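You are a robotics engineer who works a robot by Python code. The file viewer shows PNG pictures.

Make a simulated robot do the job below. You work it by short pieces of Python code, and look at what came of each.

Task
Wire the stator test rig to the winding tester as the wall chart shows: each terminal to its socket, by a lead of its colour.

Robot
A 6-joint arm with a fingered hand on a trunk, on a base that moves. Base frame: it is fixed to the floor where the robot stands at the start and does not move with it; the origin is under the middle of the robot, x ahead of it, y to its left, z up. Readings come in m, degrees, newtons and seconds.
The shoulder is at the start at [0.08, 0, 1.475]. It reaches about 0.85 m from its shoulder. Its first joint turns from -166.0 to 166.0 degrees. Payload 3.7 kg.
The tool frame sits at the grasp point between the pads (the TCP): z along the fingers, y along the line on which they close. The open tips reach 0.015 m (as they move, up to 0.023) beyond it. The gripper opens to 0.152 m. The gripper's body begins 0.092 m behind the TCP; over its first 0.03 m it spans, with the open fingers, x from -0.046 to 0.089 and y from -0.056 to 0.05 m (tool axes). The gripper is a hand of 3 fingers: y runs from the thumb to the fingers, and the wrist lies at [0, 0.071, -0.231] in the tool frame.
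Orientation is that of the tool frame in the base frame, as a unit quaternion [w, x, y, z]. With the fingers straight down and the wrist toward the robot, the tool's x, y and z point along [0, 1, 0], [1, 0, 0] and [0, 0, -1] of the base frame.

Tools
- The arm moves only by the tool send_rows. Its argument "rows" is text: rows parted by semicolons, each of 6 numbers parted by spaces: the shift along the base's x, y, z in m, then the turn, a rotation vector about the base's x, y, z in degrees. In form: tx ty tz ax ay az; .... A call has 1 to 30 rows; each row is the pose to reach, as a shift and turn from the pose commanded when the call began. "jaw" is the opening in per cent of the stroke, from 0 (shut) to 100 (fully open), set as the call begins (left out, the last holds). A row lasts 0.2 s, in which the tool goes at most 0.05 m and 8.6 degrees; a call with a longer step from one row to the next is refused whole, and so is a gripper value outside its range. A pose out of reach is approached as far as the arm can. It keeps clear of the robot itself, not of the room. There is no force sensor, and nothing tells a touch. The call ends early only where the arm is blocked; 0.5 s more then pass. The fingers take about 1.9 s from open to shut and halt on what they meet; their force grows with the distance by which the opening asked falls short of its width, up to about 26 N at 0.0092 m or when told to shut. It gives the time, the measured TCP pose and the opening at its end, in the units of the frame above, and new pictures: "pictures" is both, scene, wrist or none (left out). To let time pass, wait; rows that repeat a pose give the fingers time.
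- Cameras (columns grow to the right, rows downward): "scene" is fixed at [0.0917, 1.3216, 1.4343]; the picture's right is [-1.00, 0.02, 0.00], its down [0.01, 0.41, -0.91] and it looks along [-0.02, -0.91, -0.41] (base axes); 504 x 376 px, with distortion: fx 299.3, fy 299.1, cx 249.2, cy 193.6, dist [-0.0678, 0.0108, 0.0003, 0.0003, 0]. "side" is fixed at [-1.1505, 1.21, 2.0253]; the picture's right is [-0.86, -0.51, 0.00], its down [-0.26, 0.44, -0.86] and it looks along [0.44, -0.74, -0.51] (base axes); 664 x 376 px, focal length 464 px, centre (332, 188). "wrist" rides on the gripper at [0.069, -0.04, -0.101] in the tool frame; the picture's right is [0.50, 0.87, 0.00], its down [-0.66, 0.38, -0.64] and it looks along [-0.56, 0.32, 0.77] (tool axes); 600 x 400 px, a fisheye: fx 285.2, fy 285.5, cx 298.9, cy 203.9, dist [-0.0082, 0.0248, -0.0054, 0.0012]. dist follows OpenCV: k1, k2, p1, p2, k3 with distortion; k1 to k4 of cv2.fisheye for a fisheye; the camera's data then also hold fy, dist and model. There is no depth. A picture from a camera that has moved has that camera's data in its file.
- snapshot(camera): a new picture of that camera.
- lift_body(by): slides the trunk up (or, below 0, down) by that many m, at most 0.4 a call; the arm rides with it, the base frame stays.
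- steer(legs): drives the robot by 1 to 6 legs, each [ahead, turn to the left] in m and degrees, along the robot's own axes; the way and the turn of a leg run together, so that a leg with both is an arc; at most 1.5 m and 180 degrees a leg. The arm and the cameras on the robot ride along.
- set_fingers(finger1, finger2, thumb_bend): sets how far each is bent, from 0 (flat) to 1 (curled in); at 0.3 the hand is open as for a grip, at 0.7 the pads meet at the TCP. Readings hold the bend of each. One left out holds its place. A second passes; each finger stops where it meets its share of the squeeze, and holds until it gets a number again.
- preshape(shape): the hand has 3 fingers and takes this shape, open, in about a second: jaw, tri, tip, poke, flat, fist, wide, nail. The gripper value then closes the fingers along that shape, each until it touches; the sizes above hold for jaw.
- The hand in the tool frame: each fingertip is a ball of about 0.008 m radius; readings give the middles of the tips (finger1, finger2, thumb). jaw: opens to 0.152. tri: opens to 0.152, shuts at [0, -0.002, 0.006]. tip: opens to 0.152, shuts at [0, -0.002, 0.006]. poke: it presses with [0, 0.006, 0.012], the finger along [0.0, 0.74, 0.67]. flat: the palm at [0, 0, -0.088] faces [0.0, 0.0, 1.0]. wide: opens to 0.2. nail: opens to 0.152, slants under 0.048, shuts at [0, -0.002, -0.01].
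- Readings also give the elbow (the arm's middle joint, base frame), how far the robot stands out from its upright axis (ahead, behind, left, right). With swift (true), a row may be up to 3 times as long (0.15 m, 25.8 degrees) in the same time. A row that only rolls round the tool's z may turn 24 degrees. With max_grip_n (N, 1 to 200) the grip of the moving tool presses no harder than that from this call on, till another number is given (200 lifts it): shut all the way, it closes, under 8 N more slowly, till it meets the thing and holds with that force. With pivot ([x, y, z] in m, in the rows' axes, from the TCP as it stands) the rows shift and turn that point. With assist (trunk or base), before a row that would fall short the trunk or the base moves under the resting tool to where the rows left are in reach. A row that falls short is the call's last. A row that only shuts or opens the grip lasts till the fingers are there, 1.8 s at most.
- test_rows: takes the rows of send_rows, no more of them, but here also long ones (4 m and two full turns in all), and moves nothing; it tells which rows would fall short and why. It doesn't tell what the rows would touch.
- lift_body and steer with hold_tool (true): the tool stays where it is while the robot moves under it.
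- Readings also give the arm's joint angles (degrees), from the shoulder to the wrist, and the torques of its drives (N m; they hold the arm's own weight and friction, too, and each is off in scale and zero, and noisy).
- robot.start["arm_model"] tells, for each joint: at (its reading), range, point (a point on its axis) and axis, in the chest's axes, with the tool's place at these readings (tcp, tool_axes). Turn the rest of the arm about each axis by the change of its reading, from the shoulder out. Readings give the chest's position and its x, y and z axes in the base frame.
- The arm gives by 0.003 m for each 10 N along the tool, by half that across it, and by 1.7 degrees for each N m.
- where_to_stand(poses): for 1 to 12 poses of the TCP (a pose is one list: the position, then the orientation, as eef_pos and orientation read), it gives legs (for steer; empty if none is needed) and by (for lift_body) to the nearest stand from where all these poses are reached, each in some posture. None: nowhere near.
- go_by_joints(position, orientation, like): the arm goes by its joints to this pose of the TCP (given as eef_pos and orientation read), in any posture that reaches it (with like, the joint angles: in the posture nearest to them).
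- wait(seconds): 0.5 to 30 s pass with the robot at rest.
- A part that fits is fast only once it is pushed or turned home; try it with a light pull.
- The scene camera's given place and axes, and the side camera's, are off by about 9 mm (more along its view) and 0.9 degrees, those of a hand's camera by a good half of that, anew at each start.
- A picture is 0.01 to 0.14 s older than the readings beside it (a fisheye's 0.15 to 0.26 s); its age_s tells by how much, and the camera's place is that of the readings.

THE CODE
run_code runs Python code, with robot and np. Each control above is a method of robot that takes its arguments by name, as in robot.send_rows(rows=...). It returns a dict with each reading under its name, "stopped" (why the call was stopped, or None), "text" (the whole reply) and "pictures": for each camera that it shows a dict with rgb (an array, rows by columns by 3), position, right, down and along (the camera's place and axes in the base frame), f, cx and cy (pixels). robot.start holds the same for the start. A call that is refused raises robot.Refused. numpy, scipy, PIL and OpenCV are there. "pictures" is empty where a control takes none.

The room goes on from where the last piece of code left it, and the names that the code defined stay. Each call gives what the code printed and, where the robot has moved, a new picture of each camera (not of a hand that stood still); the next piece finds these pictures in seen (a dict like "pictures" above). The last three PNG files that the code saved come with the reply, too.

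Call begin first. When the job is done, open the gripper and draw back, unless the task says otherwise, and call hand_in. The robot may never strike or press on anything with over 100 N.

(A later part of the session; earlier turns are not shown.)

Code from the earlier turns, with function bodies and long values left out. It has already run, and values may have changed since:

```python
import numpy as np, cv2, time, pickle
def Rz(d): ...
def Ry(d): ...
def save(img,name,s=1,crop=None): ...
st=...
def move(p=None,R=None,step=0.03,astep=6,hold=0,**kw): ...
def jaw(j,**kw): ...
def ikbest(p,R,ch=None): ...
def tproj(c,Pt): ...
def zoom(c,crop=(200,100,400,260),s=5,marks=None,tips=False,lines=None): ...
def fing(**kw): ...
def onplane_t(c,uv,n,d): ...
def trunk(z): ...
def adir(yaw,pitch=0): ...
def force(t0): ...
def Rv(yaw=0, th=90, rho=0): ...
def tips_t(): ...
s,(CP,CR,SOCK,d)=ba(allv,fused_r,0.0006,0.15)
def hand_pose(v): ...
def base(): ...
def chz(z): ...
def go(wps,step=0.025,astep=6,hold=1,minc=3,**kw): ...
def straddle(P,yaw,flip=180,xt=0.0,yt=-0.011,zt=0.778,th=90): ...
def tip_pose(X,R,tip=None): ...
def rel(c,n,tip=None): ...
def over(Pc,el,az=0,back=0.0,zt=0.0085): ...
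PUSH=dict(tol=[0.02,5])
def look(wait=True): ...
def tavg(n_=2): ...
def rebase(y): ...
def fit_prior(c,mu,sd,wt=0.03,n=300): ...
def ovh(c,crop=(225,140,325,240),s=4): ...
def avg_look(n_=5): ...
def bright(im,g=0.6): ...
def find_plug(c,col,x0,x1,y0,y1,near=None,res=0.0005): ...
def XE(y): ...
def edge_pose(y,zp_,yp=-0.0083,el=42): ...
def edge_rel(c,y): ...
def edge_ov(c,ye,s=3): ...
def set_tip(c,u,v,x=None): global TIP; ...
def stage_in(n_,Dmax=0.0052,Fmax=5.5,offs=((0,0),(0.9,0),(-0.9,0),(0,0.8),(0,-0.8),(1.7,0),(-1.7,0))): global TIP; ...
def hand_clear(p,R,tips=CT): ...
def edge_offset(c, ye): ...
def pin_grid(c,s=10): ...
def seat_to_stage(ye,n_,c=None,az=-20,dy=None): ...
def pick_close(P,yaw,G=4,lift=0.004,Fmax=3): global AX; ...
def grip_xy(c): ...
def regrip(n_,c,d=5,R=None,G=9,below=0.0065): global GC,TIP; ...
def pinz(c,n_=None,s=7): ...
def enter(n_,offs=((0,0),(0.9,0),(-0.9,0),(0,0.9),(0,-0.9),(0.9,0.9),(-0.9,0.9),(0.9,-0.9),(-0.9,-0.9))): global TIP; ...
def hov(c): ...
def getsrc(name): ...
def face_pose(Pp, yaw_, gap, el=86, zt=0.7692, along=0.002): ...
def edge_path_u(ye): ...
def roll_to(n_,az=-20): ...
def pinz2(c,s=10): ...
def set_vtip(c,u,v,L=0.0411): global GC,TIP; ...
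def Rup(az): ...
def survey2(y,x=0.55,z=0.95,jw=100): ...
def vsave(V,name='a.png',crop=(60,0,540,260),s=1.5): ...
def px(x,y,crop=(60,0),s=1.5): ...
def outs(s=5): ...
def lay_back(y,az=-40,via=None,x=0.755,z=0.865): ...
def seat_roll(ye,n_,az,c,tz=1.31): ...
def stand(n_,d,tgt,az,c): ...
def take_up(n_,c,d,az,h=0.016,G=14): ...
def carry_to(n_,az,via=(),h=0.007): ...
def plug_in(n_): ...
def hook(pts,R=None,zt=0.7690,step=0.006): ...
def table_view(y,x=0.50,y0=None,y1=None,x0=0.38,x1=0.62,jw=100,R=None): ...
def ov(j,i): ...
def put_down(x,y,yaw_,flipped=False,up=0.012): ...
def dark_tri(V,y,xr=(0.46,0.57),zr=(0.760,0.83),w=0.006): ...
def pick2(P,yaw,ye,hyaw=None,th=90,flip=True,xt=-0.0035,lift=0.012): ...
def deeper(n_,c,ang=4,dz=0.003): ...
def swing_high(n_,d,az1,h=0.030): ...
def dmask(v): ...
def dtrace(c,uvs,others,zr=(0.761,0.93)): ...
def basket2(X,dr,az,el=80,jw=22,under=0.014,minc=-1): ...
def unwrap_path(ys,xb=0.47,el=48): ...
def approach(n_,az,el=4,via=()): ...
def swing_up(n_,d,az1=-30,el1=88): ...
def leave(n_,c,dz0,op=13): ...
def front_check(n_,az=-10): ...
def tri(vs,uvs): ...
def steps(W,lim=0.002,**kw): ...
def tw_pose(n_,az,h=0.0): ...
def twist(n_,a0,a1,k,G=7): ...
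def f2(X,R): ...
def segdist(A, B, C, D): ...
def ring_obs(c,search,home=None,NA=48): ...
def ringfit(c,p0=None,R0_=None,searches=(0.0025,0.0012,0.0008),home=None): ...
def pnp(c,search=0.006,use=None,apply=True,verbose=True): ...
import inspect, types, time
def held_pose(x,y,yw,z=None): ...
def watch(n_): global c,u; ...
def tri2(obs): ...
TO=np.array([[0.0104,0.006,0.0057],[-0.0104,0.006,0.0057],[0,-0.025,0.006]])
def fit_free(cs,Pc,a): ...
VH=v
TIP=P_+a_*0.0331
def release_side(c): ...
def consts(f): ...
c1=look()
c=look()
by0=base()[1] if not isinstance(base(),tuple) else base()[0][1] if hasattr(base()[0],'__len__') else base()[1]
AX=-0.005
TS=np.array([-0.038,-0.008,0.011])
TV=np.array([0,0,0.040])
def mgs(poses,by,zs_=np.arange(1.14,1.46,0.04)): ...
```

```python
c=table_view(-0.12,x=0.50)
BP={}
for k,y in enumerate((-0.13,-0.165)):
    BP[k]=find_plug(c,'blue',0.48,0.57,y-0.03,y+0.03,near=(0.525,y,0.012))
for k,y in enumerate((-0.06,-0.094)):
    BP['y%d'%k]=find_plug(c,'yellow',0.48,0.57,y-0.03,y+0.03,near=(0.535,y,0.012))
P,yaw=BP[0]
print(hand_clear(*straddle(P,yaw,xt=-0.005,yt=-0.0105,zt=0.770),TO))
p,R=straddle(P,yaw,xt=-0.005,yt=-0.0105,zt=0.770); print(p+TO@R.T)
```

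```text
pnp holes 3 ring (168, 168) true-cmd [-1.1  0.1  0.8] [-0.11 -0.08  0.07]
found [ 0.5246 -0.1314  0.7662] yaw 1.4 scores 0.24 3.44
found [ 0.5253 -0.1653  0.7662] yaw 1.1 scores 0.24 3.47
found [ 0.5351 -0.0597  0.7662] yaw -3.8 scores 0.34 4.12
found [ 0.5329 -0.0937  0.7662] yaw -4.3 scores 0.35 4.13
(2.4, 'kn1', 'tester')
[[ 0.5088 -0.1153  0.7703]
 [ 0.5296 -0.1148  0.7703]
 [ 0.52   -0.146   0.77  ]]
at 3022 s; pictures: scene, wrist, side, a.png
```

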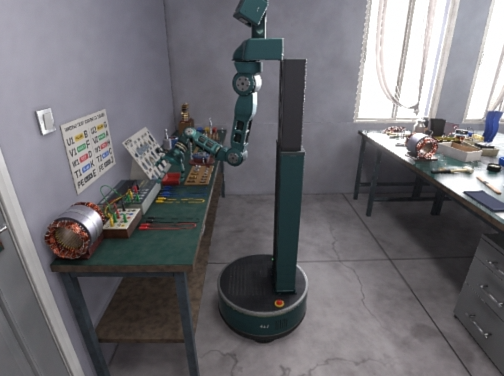

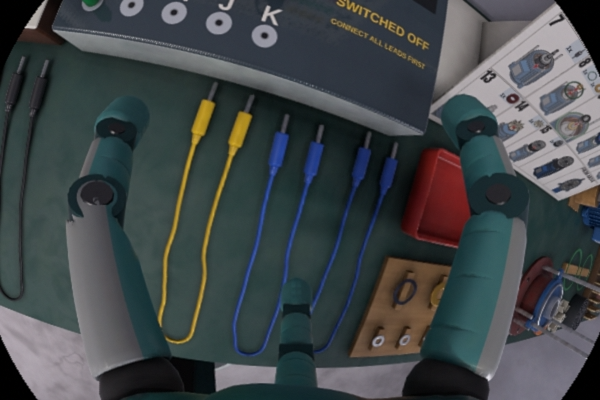

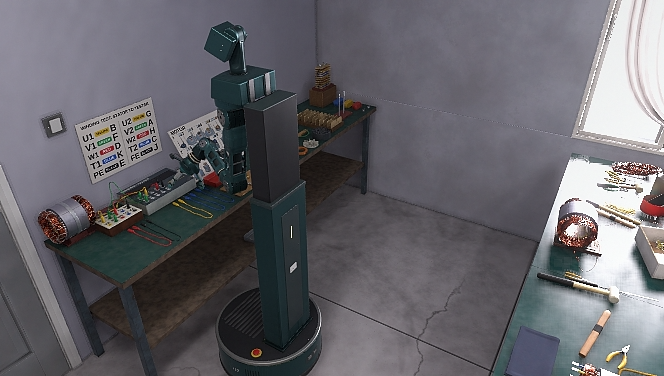

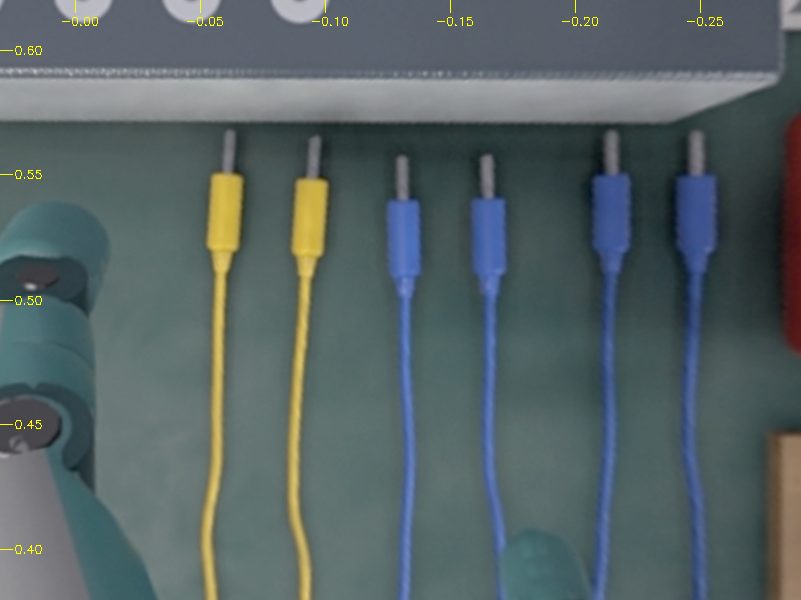

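```python
print(getsrc('roll2_path')[1]); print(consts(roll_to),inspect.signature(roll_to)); print(getsrc('fit_prior')[1]); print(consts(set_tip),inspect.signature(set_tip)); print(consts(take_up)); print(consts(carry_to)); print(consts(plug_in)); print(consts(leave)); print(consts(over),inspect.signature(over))
for th in (90,87,85): print(th,hand_clear(*straddle(P,yaw,xt=-0.005,yt=-0.0105,zt=0.770,th=th),TO))
```

```text
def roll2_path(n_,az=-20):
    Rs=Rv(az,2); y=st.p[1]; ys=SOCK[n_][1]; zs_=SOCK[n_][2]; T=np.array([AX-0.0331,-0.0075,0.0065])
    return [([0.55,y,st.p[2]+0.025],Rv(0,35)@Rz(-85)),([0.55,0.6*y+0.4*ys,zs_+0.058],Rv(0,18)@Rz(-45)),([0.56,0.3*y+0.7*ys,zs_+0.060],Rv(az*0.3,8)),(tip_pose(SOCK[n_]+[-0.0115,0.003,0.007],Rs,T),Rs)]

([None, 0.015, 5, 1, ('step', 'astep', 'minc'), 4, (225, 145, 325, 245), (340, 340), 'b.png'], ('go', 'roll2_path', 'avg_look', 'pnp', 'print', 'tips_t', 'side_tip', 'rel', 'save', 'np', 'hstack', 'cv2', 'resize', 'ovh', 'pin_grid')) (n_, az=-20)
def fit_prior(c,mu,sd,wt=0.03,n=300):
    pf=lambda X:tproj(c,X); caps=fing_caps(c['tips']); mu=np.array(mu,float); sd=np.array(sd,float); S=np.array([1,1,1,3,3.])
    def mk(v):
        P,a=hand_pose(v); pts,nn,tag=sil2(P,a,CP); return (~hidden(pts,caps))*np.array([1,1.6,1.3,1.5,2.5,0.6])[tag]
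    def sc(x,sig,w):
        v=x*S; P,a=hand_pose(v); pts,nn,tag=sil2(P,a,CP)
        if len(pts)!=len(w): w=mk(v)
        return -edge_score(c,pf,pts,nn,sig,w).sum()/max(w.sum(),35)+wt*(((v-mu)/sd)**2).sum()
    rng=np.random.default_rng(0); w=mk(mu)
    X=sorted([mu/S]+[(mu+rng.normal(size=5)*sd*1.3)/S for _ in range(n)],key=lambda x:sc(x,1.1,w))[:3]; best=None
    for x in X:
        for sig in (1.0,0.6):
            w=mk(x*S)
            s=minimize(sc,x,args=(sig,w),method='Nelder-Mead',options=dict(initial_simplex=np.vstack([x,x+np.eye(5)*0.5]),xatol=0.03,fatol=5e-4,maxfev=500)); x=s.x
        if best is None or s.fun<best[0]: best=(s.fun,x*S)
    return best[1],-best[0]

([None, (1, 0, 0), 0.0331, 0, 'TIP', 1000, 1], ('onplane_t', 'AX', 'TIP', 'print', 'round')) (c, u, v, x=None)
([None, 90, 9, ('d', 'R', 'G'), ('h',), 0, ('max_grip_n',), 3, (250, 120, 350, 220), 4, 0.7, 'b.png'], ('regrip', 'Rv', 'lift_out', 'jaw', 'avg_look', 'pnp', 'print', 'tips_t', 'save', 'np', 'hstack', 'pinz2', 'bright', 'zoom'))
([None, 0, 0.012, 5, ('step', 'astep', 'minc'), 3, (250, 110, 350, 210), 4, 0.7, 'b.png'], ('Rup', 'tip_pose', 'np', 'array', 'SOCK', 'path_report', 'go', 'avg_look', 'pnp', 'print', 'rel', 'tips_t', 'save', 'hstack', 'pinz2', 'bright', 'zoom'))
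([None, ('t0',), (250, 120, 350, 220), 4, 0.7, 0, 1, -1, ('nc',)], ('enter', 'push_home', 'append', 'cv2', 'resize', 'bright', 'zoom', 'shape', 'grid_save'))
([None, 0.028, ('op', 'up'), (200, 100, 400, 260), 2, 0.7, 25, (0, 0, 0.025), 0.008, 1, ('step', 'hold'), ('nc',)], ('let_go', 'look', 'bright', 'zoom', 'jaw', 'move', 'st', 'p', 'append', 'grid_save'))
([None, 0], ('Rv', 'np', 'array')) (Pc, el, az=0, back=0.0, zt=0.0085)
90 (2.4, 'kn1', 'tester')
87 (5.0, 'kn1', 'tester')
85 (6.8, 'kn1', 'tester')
at 3022 s; pictures: none, as the robot has not moved
```

```python
src='''
def edge_pose2(y,zp_,phi,yp=-0.0083,el=42):
    xe,top=XE(y); R0=Rv(0,el)@Rz(-90); R=R0@Ry(-phi)
    return np.array([xe,y,top])+R0@np.array([-AX,0,-0.006])-R@np.array([0,yp,zp_]),R

def seat2(ye,c=None,phi=8,dy=None,zlim=(0.0062,0.0075)):
    global PHI
    PHI=phi
    if dy is None:
        c=c or look(); o=edge_offset(c,ye); e=(edge_rel(c,ye)[0]+8.3)/1000; dy=float(np.clip(0.7*o+e,-0.003,0.003)); print('edge offset %.1f rel %.1f'%(o*1000,e*1000))
    def ep(z):
        p,R=edge_pose2(ye,z,phi); return p+R[:,1]*dy,R
    go([ep(0.0155)],step=0.004,astep=3,minc=0); t0=tavg(2)[0]
    for z in (0.0105,0.009,0.0075,0.006,0.0045,0.003):
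        p,R=ep(z); move(p,R,step=0.002,hold=2,**PUSH); F=R.T@force(t0); print('z %.1f'%(z*1000),F.round(1),tips_t())
        if F[2]<-3.3: break
    c=look(); zc=z-F[2]/1950; print('contact at %.1f'%(zc*1000)); ims=[edge_ov(c,ye)]
    if F[2]>-3.3: print('no contact felt'); return c,ims,False
    zt=float(np.clip(zc-0.0044,min(zlim[0],zc-0.0015),zlim[1])); print('to %.1f'%(zt*1000))
    p,R=ep(zt); move(p,R,hold=1,**PUSH); fing(thumb_bend=0.630)
    jaw(0,max_grip_n=12); jaw(0); move(st.p-R[:,2]*0.012,step=0.004,hold=1); c=look(); print(tips_t()); ims.append(edge_ov(c,ye))
    t=c['tips']; gap=(t[0,1]+t[1,1])/2-t[2,1]
    ok=gap>0.0215; print('SEATED' if ok else 'SEAT DOUBTFUL','gap %.1f'%(gap*1000)); return c,ims,ok

def nom_tip():
    f=np.radians(PHI); L=0.0331-AX
    return np.array([-L*np.cos(f),-0.008,0.0068+L*np.sin(f)])

def tip_fit(c,n_):
    global VH,TIP
    t=c['tips']*1000; ym=(t[2,1]+(t[0,1]+t[1,1])/2)/2; f=np.radians(PHI)
    VH,s_=fit_prior(c,[AX*1000*np.cos(f),ym,6.8-AX*1000*np.sin(f),-90+PHI,0],[0.7,0.6,1.3,3,2])
    P,a=hand_pose(VH); T=P+a*0.0331; TIP=onplane_t(c,tproj(c,T),[1,0,0],0.5*nom_tip()[0]+0.5*T[0])[0]
    print('VH',VH.round(1),'score %.2f'%s_,'TIP',(TIP*1000).round(1),'px',tproj(c,TIP)[0].round(1),rel(c,n_))
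    save(np.hstack([bright(cv2.resize(ovh(c,(225,145,325,245)),(340,340)),0.7),pin_grid(c)]),'b.png')

def roll3(n_,az):
    Rs=Rv(az,2+PHI); y=st.p[1]; ys=SOCK[n_][1]; zs_=SOCK[n_][2]
    W=[([0.55,y,st.p[2]+0.025],Rv(0,35)@Rz(-85)),([0.55,0.6*y+0.4*ys,zs_+0.058],Rv(0,20)@Rz(-45)),([0.555,0.3*y+0.7*ys,zs_+0.060],Rv(az*0.3,8+PHI*0.7)),(tip_pose(SOCK[n_]+[-0.0115,0.003,0.007],Rs,nom_tip()),Rs)]
    go(W,step=0.015,astep=5,minc=1); c=avg_look(4); pnp(c); print(tips_t()); tip_fit(c,n_); return c

def approach3(n_,az,via=()):
    Rs=Rv(az,2+PHI); S_=SOCK[n_]
    go(list(via)+[([0.555,S_[1]+0.003,S_[2]+0.072],Rv(az*0.6,10+PHI*0.7)),(tip_pose(S_+[-0.0115,0.003,0.007],Rs,nom_tip()),Rs)],step=0.012,astep=5,minc=1)
    c=avg_look(4); pnp(c); print(tips_t()); tip_fit(c,n_); return c

def show_ims(ims,s=330,g=0.75,name='a.png'):
    save(np.hstack([bright(cv2.resize(i,(int(s*i.shape[1]/i.shape[0]),s)),g) for i in ims]),name)
'''
open('h65.py','w').write(src); exec(src)
c,held=pick2(P,yaw,-0.135,th=87,xt=-0.005); print(held,AX)
```

```text
trunk 1.37 margin 25 (now 1.34: 20)
plug [ 0.525  -0.1312  0.7662] yaw 1.2 score 3.25
clearance at surface (5.1, 'kn1', 'tester')
down at 0.7667486673562153 [0.7701 0.771  0.7709] [-1.5  0.5  4.5]
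plug [ 0.5257 -0.1316  0.7662] yaw 1.4 score 3.42 tool [ -5.6 -10.9   9.9]
[[5.9, 3.2, 7.1], [-5.2, 3.9, 6.3], [-0.6, -19.9, 6.0]]
[[5.9, 3.2, 7.1], [-5.2, 3.9, 6.3], [-0.6, -19.9, 6.0]]
HELD
[[5.9, 3.2, 7.1], [-5.2, 3.9, 6.3], [-0.6, -19.9, 6.0]]
gap 23.5
[[5.9, 3.2, 7.1], [-5.2, 3.9, 6.3], [-0.6, -19.9, 6.0]] [-8.8 26.1]
True -0.005622496199246115
at 3057 s; pictures: scene, wrist, side, a.png
```

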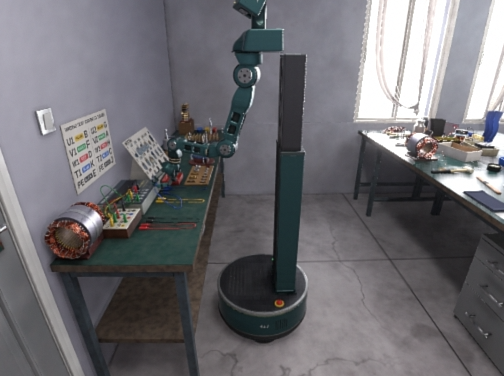

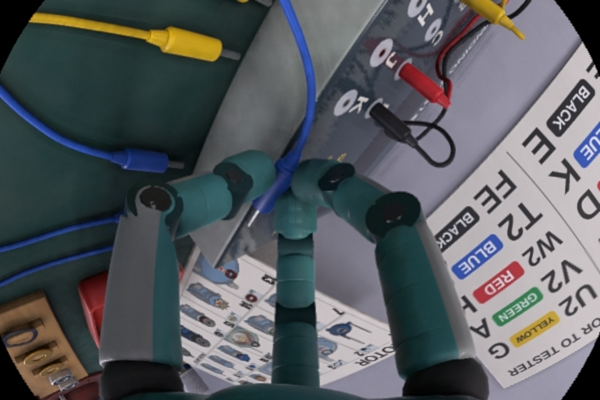

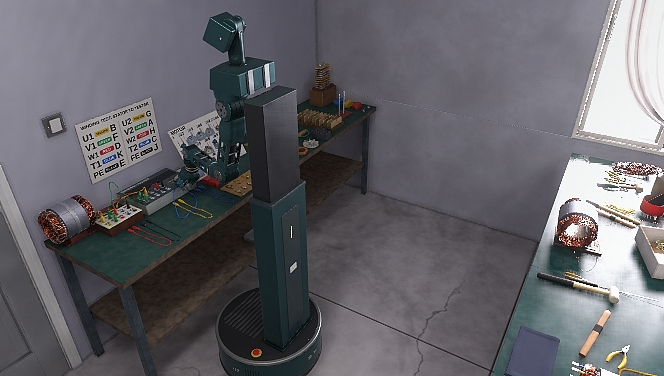

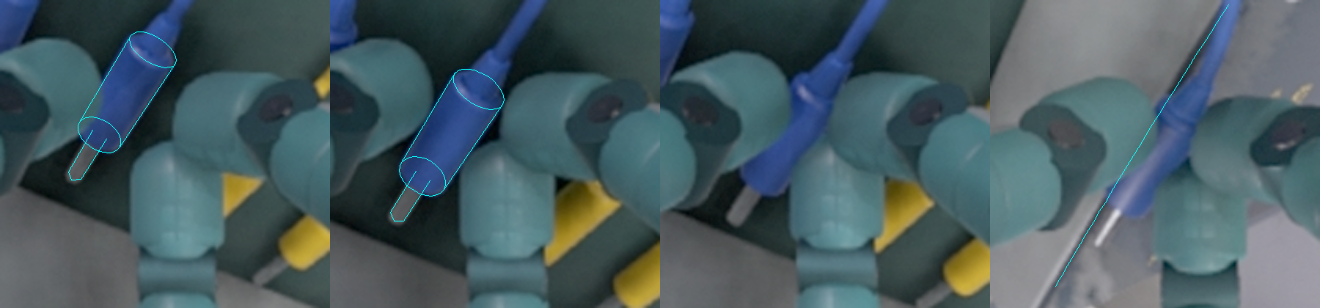

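```python
c,ims,ok=seat2(-0.135,c=c,phi=8); show_ims(ims)
if ok:
    move(st.p+[-0.01,0,0.005],step=0.005); trunk(1.32); c=roll3('K',-20)
```

```text
edge offset -1.0 rel -0.5
z 10.5 [-0.5 -0.2 -1.9] [[5.9, 3.2, 7.1], [-5.2, 3.9, 6.3], [-0.6, -19.9, 6.0]]
z 9.0 [-1.  -0.  -3.3] [[5.9, 3.2, 7.1], [-5.2, 3.9, 6.3], [-0.6, -19.9, 6.0]]
contact at 10.7
to 6.3
[[5.5, 3.1, 6.0], [-6.2, 3.3, 7.2], [0.1, -19.9, 5.6]]
SEATED gap 23.1
pnp holes 0 ring (207, 214) true-cmd [-0.8 -0.2  0.5] [ 0.21  0.21 -0.28]
[[5.5, 3.1, 6.0], [-6.2, 3.3, 7.2], [0.1, -19.9, 5.6]]
VH [ -5.8  -8.    7.  -79.2   0.7] score 2.37 TIP [-38.3  -7.6  13.3] px [249.4 224.8] [-11.5   2.2   7.3]
grid origin 233 202 scale 10
at 3073 s; pictures: scene, wrist, side, a.png, b.png
```

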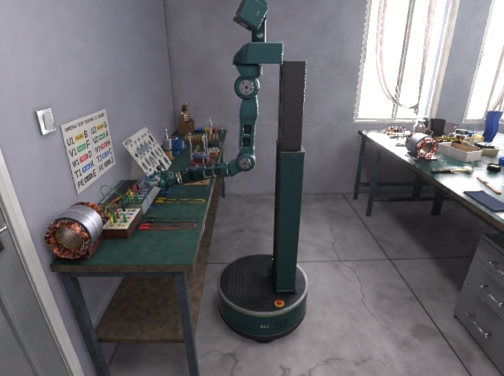

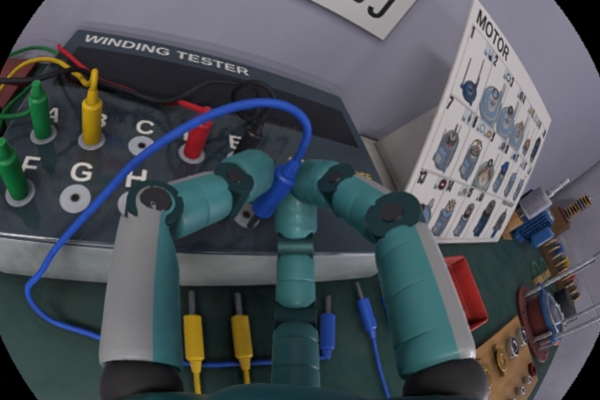

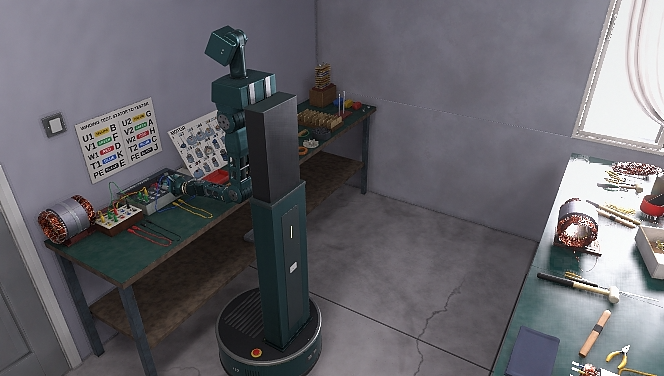

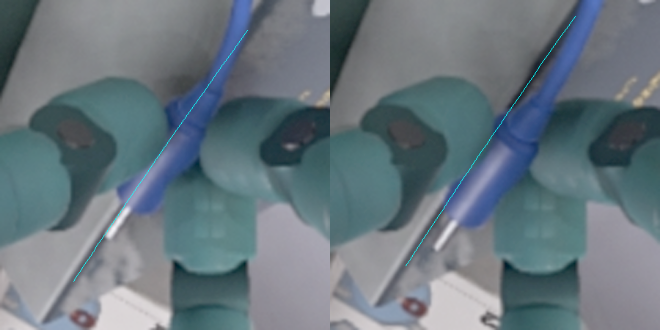

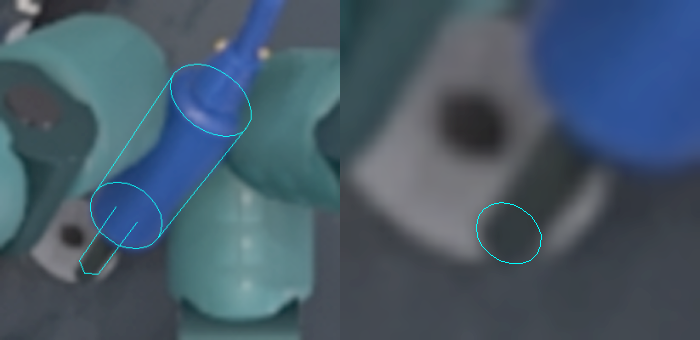

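```python
set_tip(c,249.7,224.6,-0.0381)
c,ims,d=stage_in('K',Dmax=0.0072,Fmax=4.5)
show_ims(ims,300,0.7)
```

```text
TIP [-38.1  -7.5  13.3]
servo 4 [ 0.6 -0.2  1.9]
dn [ 0.6 -0.1 -0.4] dev [ 0.5 -0.1  0.2] F [ 0.5 -0.1 -0.6] 
dn [ 0.3 -0.2 -1.6] dev [ 0.2 -0.2  0.8] F [ 1.3 -0.4 -0.2] 
dn [ 0.4 -0.2 -3.7] dev [ 0.3 -0.2  0.5] F [ 0.  -0.4  0. ] 
dn [ 0.6 -0.3 -4.7] dev [ 0.4 -0.3  1.2] F [-0.9 -0.4  1.4] 
dn [-0.4 -0.3 -5.8] dev [-0.6 -0.3  2. ] F [-0.  -0.7  3.3] 
dn [-0.3 -0.3 -7.2] dev [-0.6 -0.3  2.4] F [-1.2 -0.4  4.9] 
STAGED (0, 0) depth 7.2 [[5.5, 3.1, 6.0], [-4.8, 3.1, 7.2], [0.1, -19.9, 5.6]]
at 3087 s; pictures: scene, wrist, side, a.png
```

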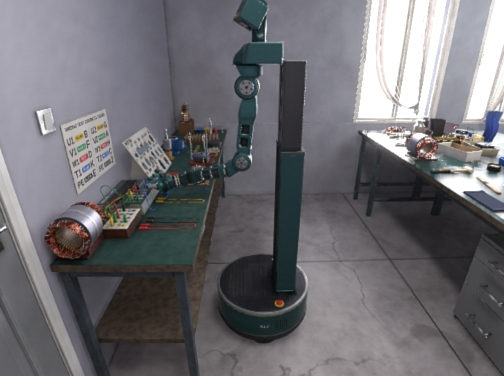

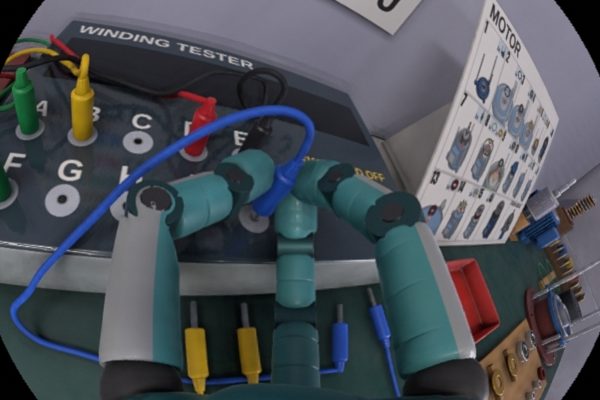

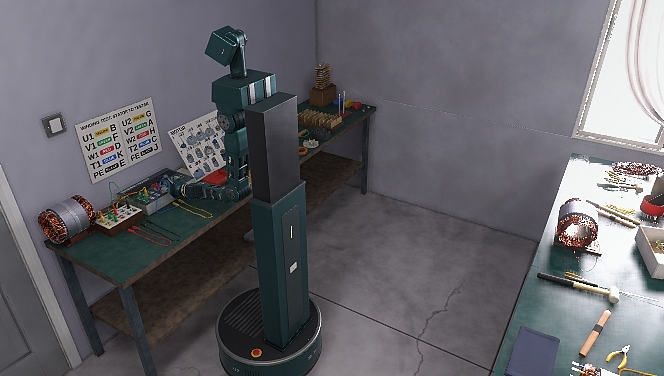

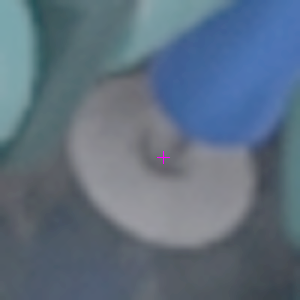

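```python
c,u=stand('K',d,'C',-30,c)
```

```text
trunk 1.32 margin 23 (now 1.32: 23)
standing [6.9 0.6 3.1] score 2.54
pnp holes 3 ring (279, 284) true-cmd [-0.2 -0.   0.9] [ 0.08  0.31 -0.07]
at 3102 s; pictures: scene, wrist, side, a.png
```

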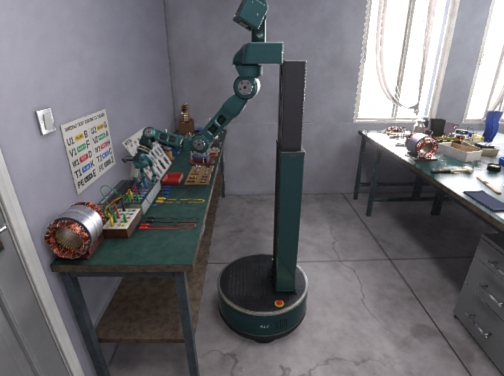

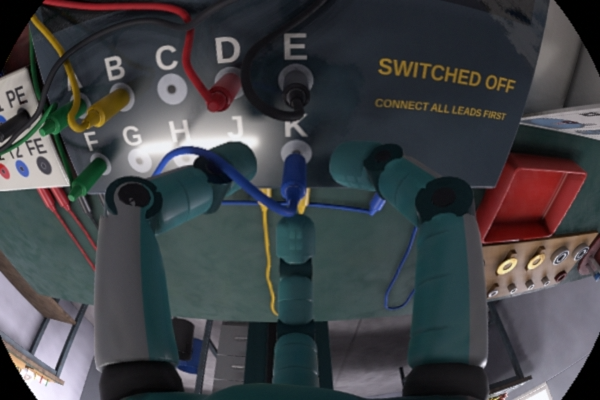

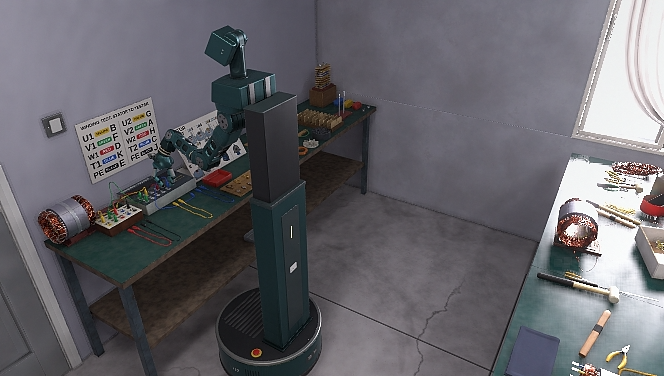

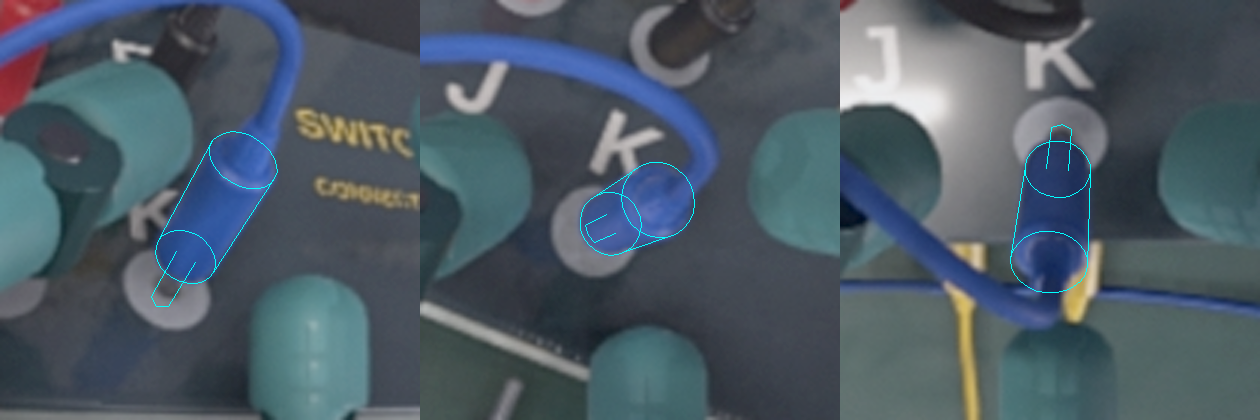

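```python
c=take_up('K',c,7.0,-30,h=0.018)
```

```text
grip off [ 1.6 -0.1] r 11.9 [[11.1, 5.9, 7.4], [-9.5, 5.1, 6.2], [-0.2, -12.4, 6.2]]
grip off [ 0.8 -0.2] r 11.9 [[11.1, 5.9, 7.4], [-9.5, 5.1, 6.2], [-0.2, -12.4, 6.2]]
TIP [ 0.3 -0.3 47.4] lean 1.1 [[11.1, 5.9, 7.4], [-9.5, 5.1, 6.2], [-0.5, -12.6, 7.2]]
lift [-0.9  0.  -1.7] dev [ 0.1 -0.3  0.6] F [-0.5  0.4 -1.7] 
lift [-0.9  1.  10.4] dev [0.1 0.7 0.6] F [-0.7  0.5 -2.4] 
pnp holes 3 ring (377, 385) true-cmd [0.1 0.7 0.6] [ 0.02  0.11 -0.06]
[[11.1, 5.9, 7.4], [-8.0, 5.4, 5.6], [-0.2, -12.7, 6.8]]
origin 276 136 scale 10 pred [294.2 148.4]
at 3119 s; pictures: scene, wrist, side, b.png
```

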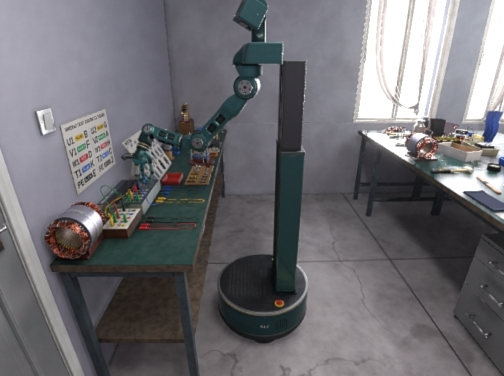

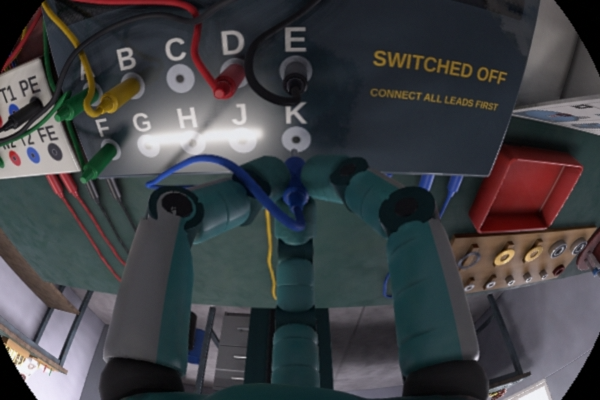

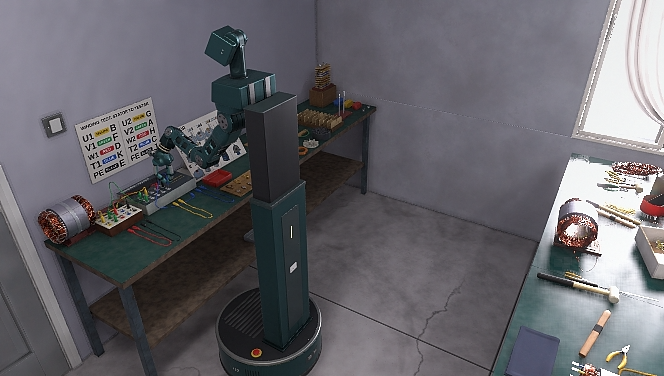

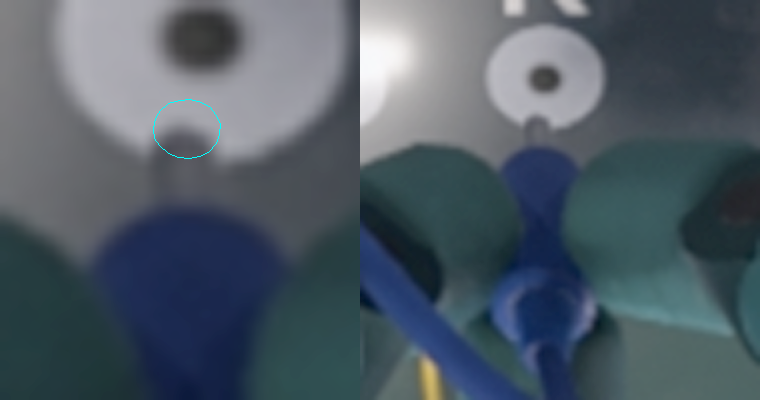

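```python
set_vtip(c,294.0,150.8,0.0407)
c=carry_to('C',-30,via=[SOCK['H']+[0.0,0,0.014],SOCK['C']+[-0.02,0,0.010]])
```

```text
TIP [-1.   0.3 47.2] tilt 4.4
margins [26, 29, 33] jump 5 (16.3, 'dist0', 'plug')
pnp holes 0 ring (346, 371) true-cmd [ 0.  -0.4  1. ] [-0.03  0.32  0.02]
[-0.3 -0.5  8. ] [[11.1, 5.9, 7.4], [-8.0, 5.4, 5.6], [-0.2, -12.7, 6.8]]
origin 276 138 scale 10 pred [294.  150.8]
at 3122 s; pictures: scene, wrist, side, b.png
```

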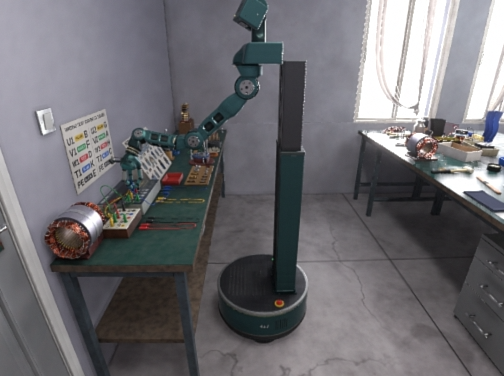

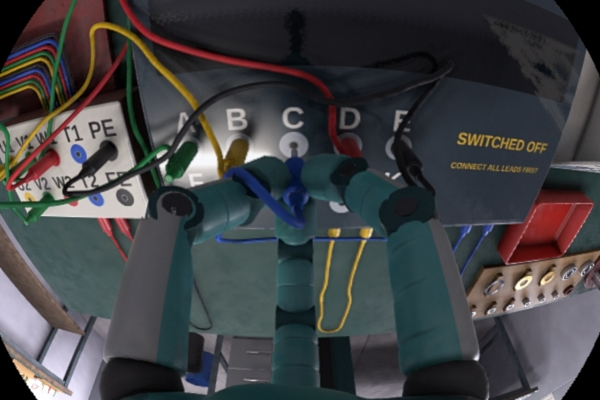

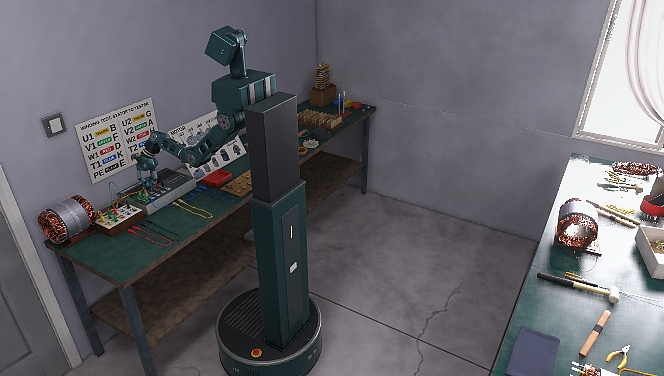

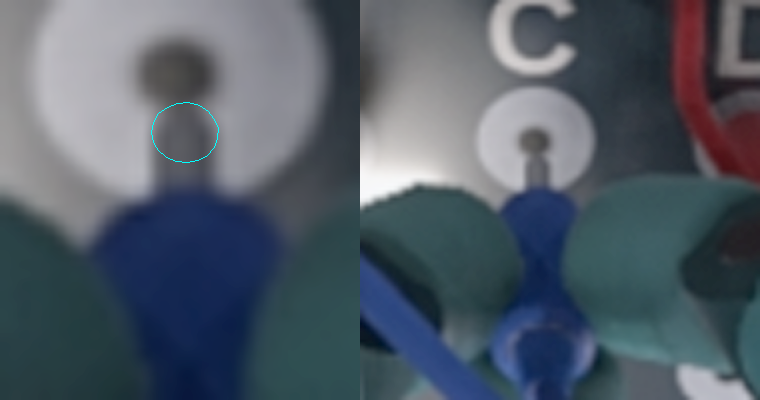

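```python
cl=hand_clear(tip_pose(SOCK['C']+[0,0,-0.0186],st.R),st.R,np.array(c['tips'])); print(cl)
if cl[0]>-1:
    c,dz0=plug_in('C')
```

```text
(2.7, 'dj2', 'plug')
servo 3 [0.2 0.5 1.9]
(0, 0) -0.2:1N 1.9:2N 3.9:2N 5.3:2N
start [ 0.  -0.5 -5.4] dev [ 0.4 -0.3  1.5] F [-0.4  0.   2.5] 
5.4:0N 7.6:5N 12.4:4N 13.4:6N 14.3:8N 15.2:10N 15.9:14N 20.0:12N 20.3:15N 20.7:19N lat [0.9 0.7] [[10.2, 6.9, 6.2], [-7.3, 4.3, 6.5], [-0.2, -12.7, 6.8]]
at 3143 s; pictures: scene, wrist, side, a.png
```

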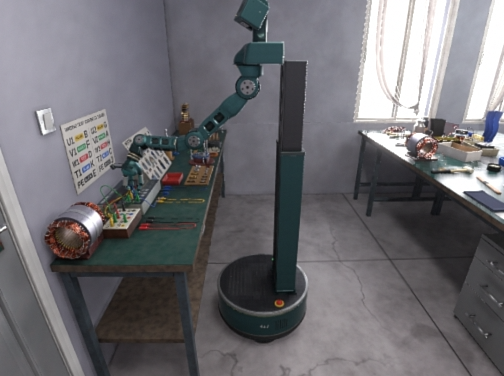

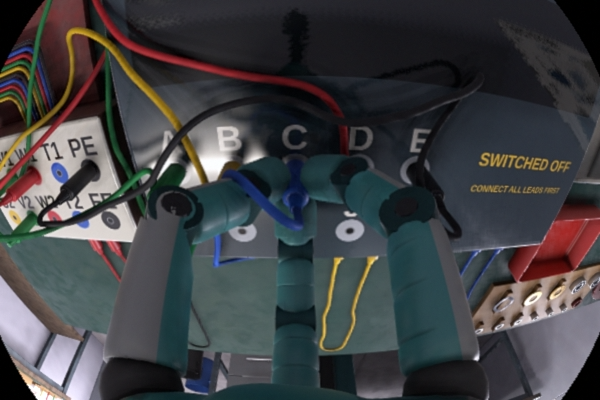

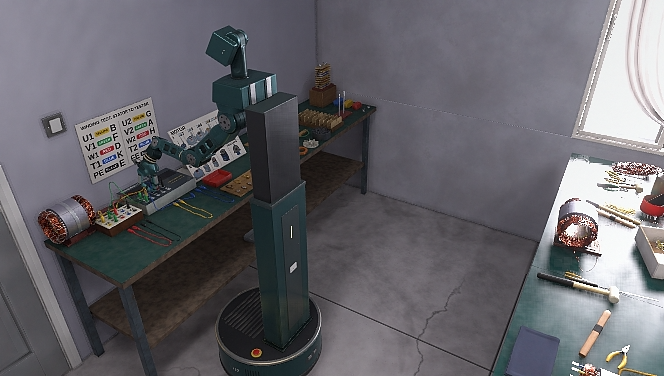

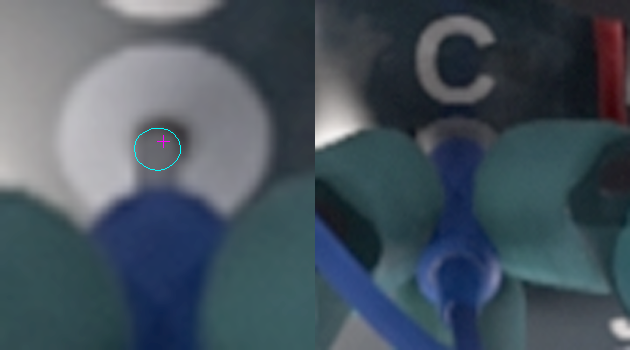

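```python
c=leave('C',c,dz0,op=10)
```

```text
at 3150 s; pictures: scene, wrist, side, a.png
```

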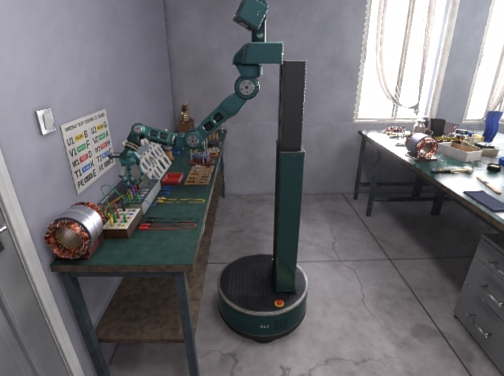

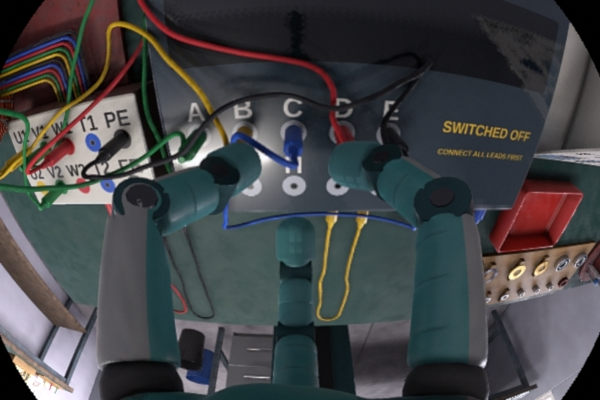

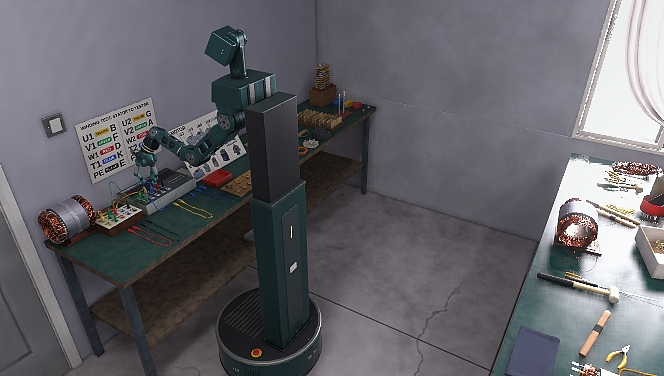

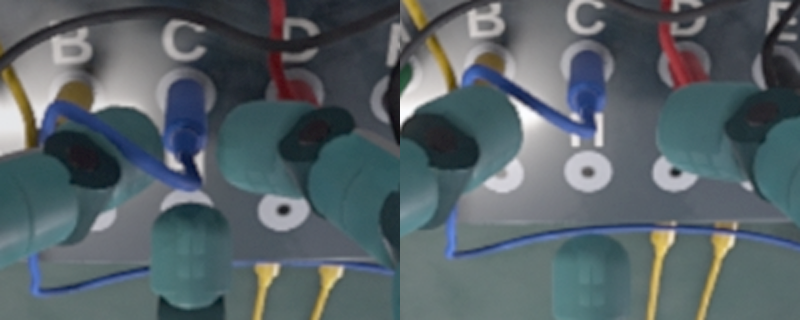

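```python
move(st.p+[0,-0.005,0.025],step=0.008,hold=1); c1=look()
r_=front_check('C')
save(c1['rgb'],'a.png')
```

```text
pnp holes 5 ring (308, 312) true-cmd [-0.8  0.2  0.6] [-0.04  0.26 -0.27]
at 3158 s; pictures: scene, wrist, side, b.png, a.png
```

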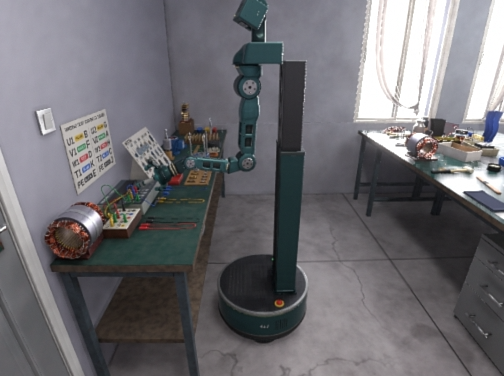

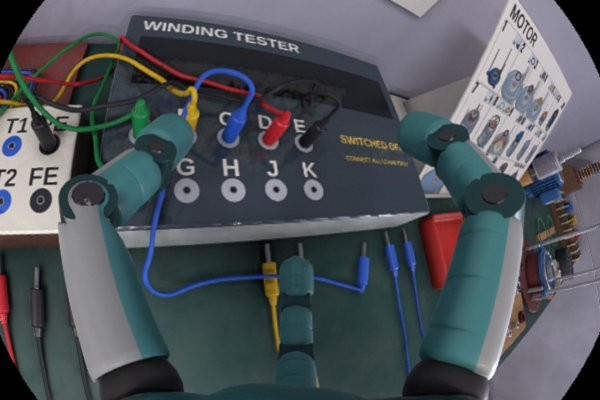

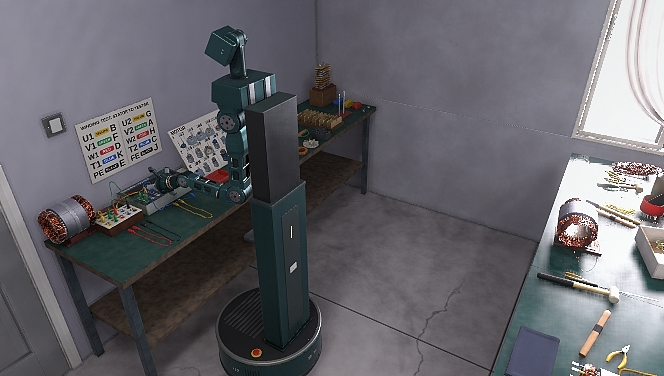

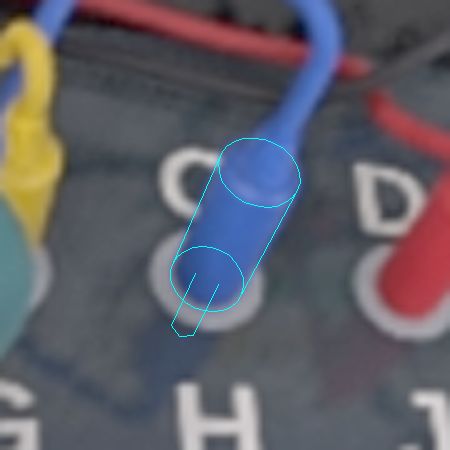

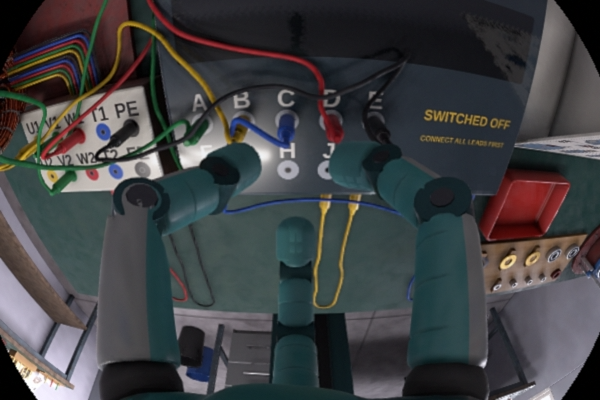

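```python
c=table_view(-0.12,x=0.50)
P,yaw=find_plug(c,'blue',0.48,0.57,-0.2,-0.13,near=(0.525,-0.165,0.012))
by0=base()[1]
for az in (5,0,-6,-12,-20,-28):
    R=Rv(az,11); p=SOCK['T2']-[0,0,0.007]-R@nom_tip()
    print(az,[(round(ikbest(p,R,chz(z))[1]),round(ikbest(p,R,chz(z))[0][5])) for z in (1.2,1.26,1.32,1.38,1.44)],hand_clear(p,R,np.array([[0.0057,0.003,0.007],[-0.0057,0.003,0.007],[0,-0.02,0.006]])))
print(mgs([(SOCK[k]+[0,0,dz]-Rv(-30,90)@TV,Rv(-30,90)) for k in ('T2',) for dz in (0.03,-0.03)],by0),mgs([(SOCK[k]+[0,0,dz]-Rv(-30,90)@TV,Rv(-30,90)) for k in ('T2','T1') for dz in (0.03,-0.03)],by0))
```

```text
pnp holes 3 ring (174, 175) true-cmd [0.2 0.2 1.4] [-0.33 -0.02 -0.05]
found [ 0.5266 -0.166   0.7662] yaw -19.9 scores 0.24 3.43
Traceback (most recent call last):
  File "code397", line 6, in <module>
    print(az,[(round(ikbest(p,R,chz(z))[1]),round(ikbest(p,R,chz(z))[0][5])) for z in (1.2,1.26,1.32,1.38,1.44)],hand_clear(p,R,np.array([[0.0057,0.003,0.007],[-0.0057,0.003,0.007],[0,-0.02,0.006]])))
                                                  ~~~~~~~~~~~~~~~~~~~~~^^^
TypeError: 'NoneType' object is not subscriptable
at 3161 s; pictures: scene, wrist, side, a.png
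```

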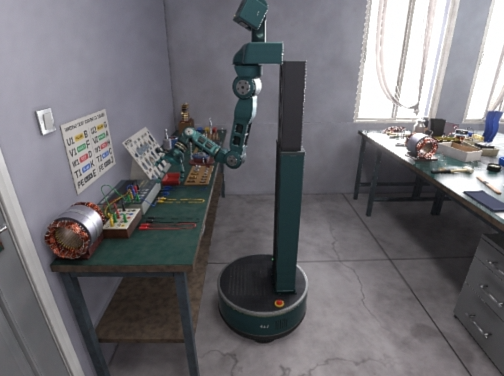

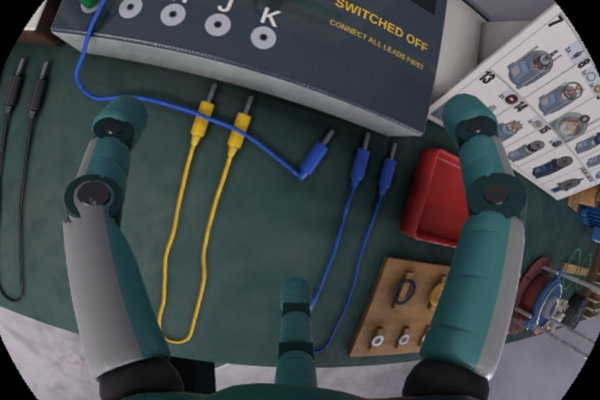

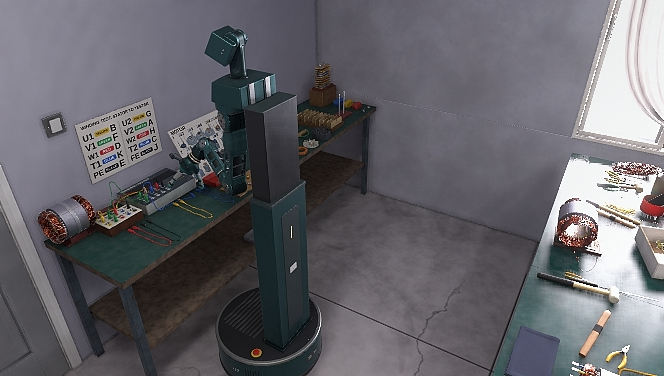

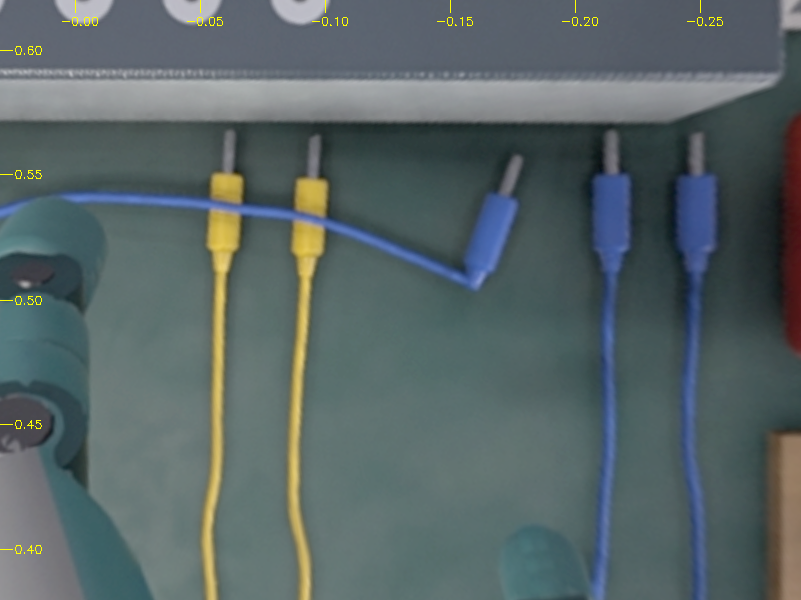

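```python
TC=np.array([[0.0057,0.003,0.007],[-0.0057,0.003,0.007],[0,-0.02,0.006]])
def mj(p,R,z):
    q,m=ikbest(p,R,chz(z)); return None if q is None else (round(m),round(q[5]),round(q[4]))
for az in (5,0,-6,-12,-20,-28):
    R=Rv(az,11); p=SOCK['T2']-[0,0,0.007]-R@nom_tip()
    print(az,[mj(p,R,z) for z in (1.2,1.26,1.32,1.38)],hand_clear(p,R,TC))
print(mgs([(SOCK[k]+[0,0,dz]-Rv(-30,90)@TV,Rv(-30,90)) for k in ('T2',) for dz in (0.03,-0.03)],by0),mgs([(SOCK[k]+[0,0,dz]-Rv(-30,90)@TV,Rv(-30,90)) for k in ('T2','T1') for dz in (0.03,-0.03)],by0))
for th in (90,87): print(hand_clear(*straddle(P,yaw,xt=-0.005,yt=-0.0105,zt=0.770,th=th),TO))
```

```text
5 [(48, -32, 48), (61, -25, 70), (62, -24, 102), (30, -33, 134)] (6.0, 'mid1', 'box')
0 [(48, -26, 35), (61, -17, 60), (53, -15, 111), (16, -28, 148)] (7.0, 'mid1', 'box')
-6 [(49, -22, 11), (63, -9, 27), (17, -7, 147), (-7, -26, 171)] (8.1, 'mid1', 'box')
-12 [(51, -22, -16), (37, -10, -37), (24, -9, -140), (-4, -29, -168)] (9.1, 'mid1', 'box')
-20 [(32, -27, -44), (3, -20, -70), (27, -20, -113), None] (10.1, 'mid1', 'box')
-28 [(15, -35, -60), (-8, -30, -80), (25, -32, -108), None] (8.2, 'kn2', 'plug')
32@1.30 27@1.26
(-9.7, 'kn1', 'tester')
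(-7.3, 'kn1', 'tester')
at 3161 s; pictures: none, as the robot has not moved
```

```python
def gaps(P,yaw,p,R,tips):
    a=adir(yaw); W=p+tips@R.T; o=[]
    for w in W:
        d=(w-P); s=np.clip(d@a,-0.0145,0.0145); v=d-a*s; v[2]=0; o.append(round((np.linalg.norm(v)-0.014)*1000,1))
    return o
TP=np.array([[0.0085,0.0048,0.0055],[-0.008,0.0042,0.0055],[0,-0.0255,0.0056]])
for hy in (-10,-5,0,5):
    for th in (87,84):
        p,R=straddle(P,hy,xt=-0.005,yt=-0.0125,zt=0.770,th=th); print(hy,th,hand_clear(p,R,TP),gaps(P,yaw,p,R,TP))
```

```text
-10 87 (-2.2, 'kn1', 'tester') [np.float64(0.8), np.float64(3.0), np.float64(-0.3)]
-10 84 (0.5, 'kn1', 'tester') [np.float64(0.8), np.float64(3.0), np.float64(-0.3)]
-5 87 (0.4, 'kn1', 'tester') [np.float64(-0.4), np.float64(2.9), np.float64(-0.1)]
-5 84 (3.1, 'kn1', 'tester') [np.float64(-0.4), np.float64(2.9), np.float64(-0.1)]
0 87 (3.3, 'kn1', 'tester') [np.float64(-1.6), np.float64(2.7), np.float64(-0.1)]
0 84 (6.0, 'kn1', 'tester') [np.float64(-1.6), np.float64(2.7), np.float64(-0.1)]
5 87 (6.4, 'kn1', 'tester') [np.float64(-2.8), np.float64(2.4), np.float64(-0.1)]
5 84 (9.1, 'kn1', 'tester') [np.float64(-2.8), np.float64(2.4), np.float64(-0.1)]
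at 3161 s; pictures: none, as the robot has not moved
```

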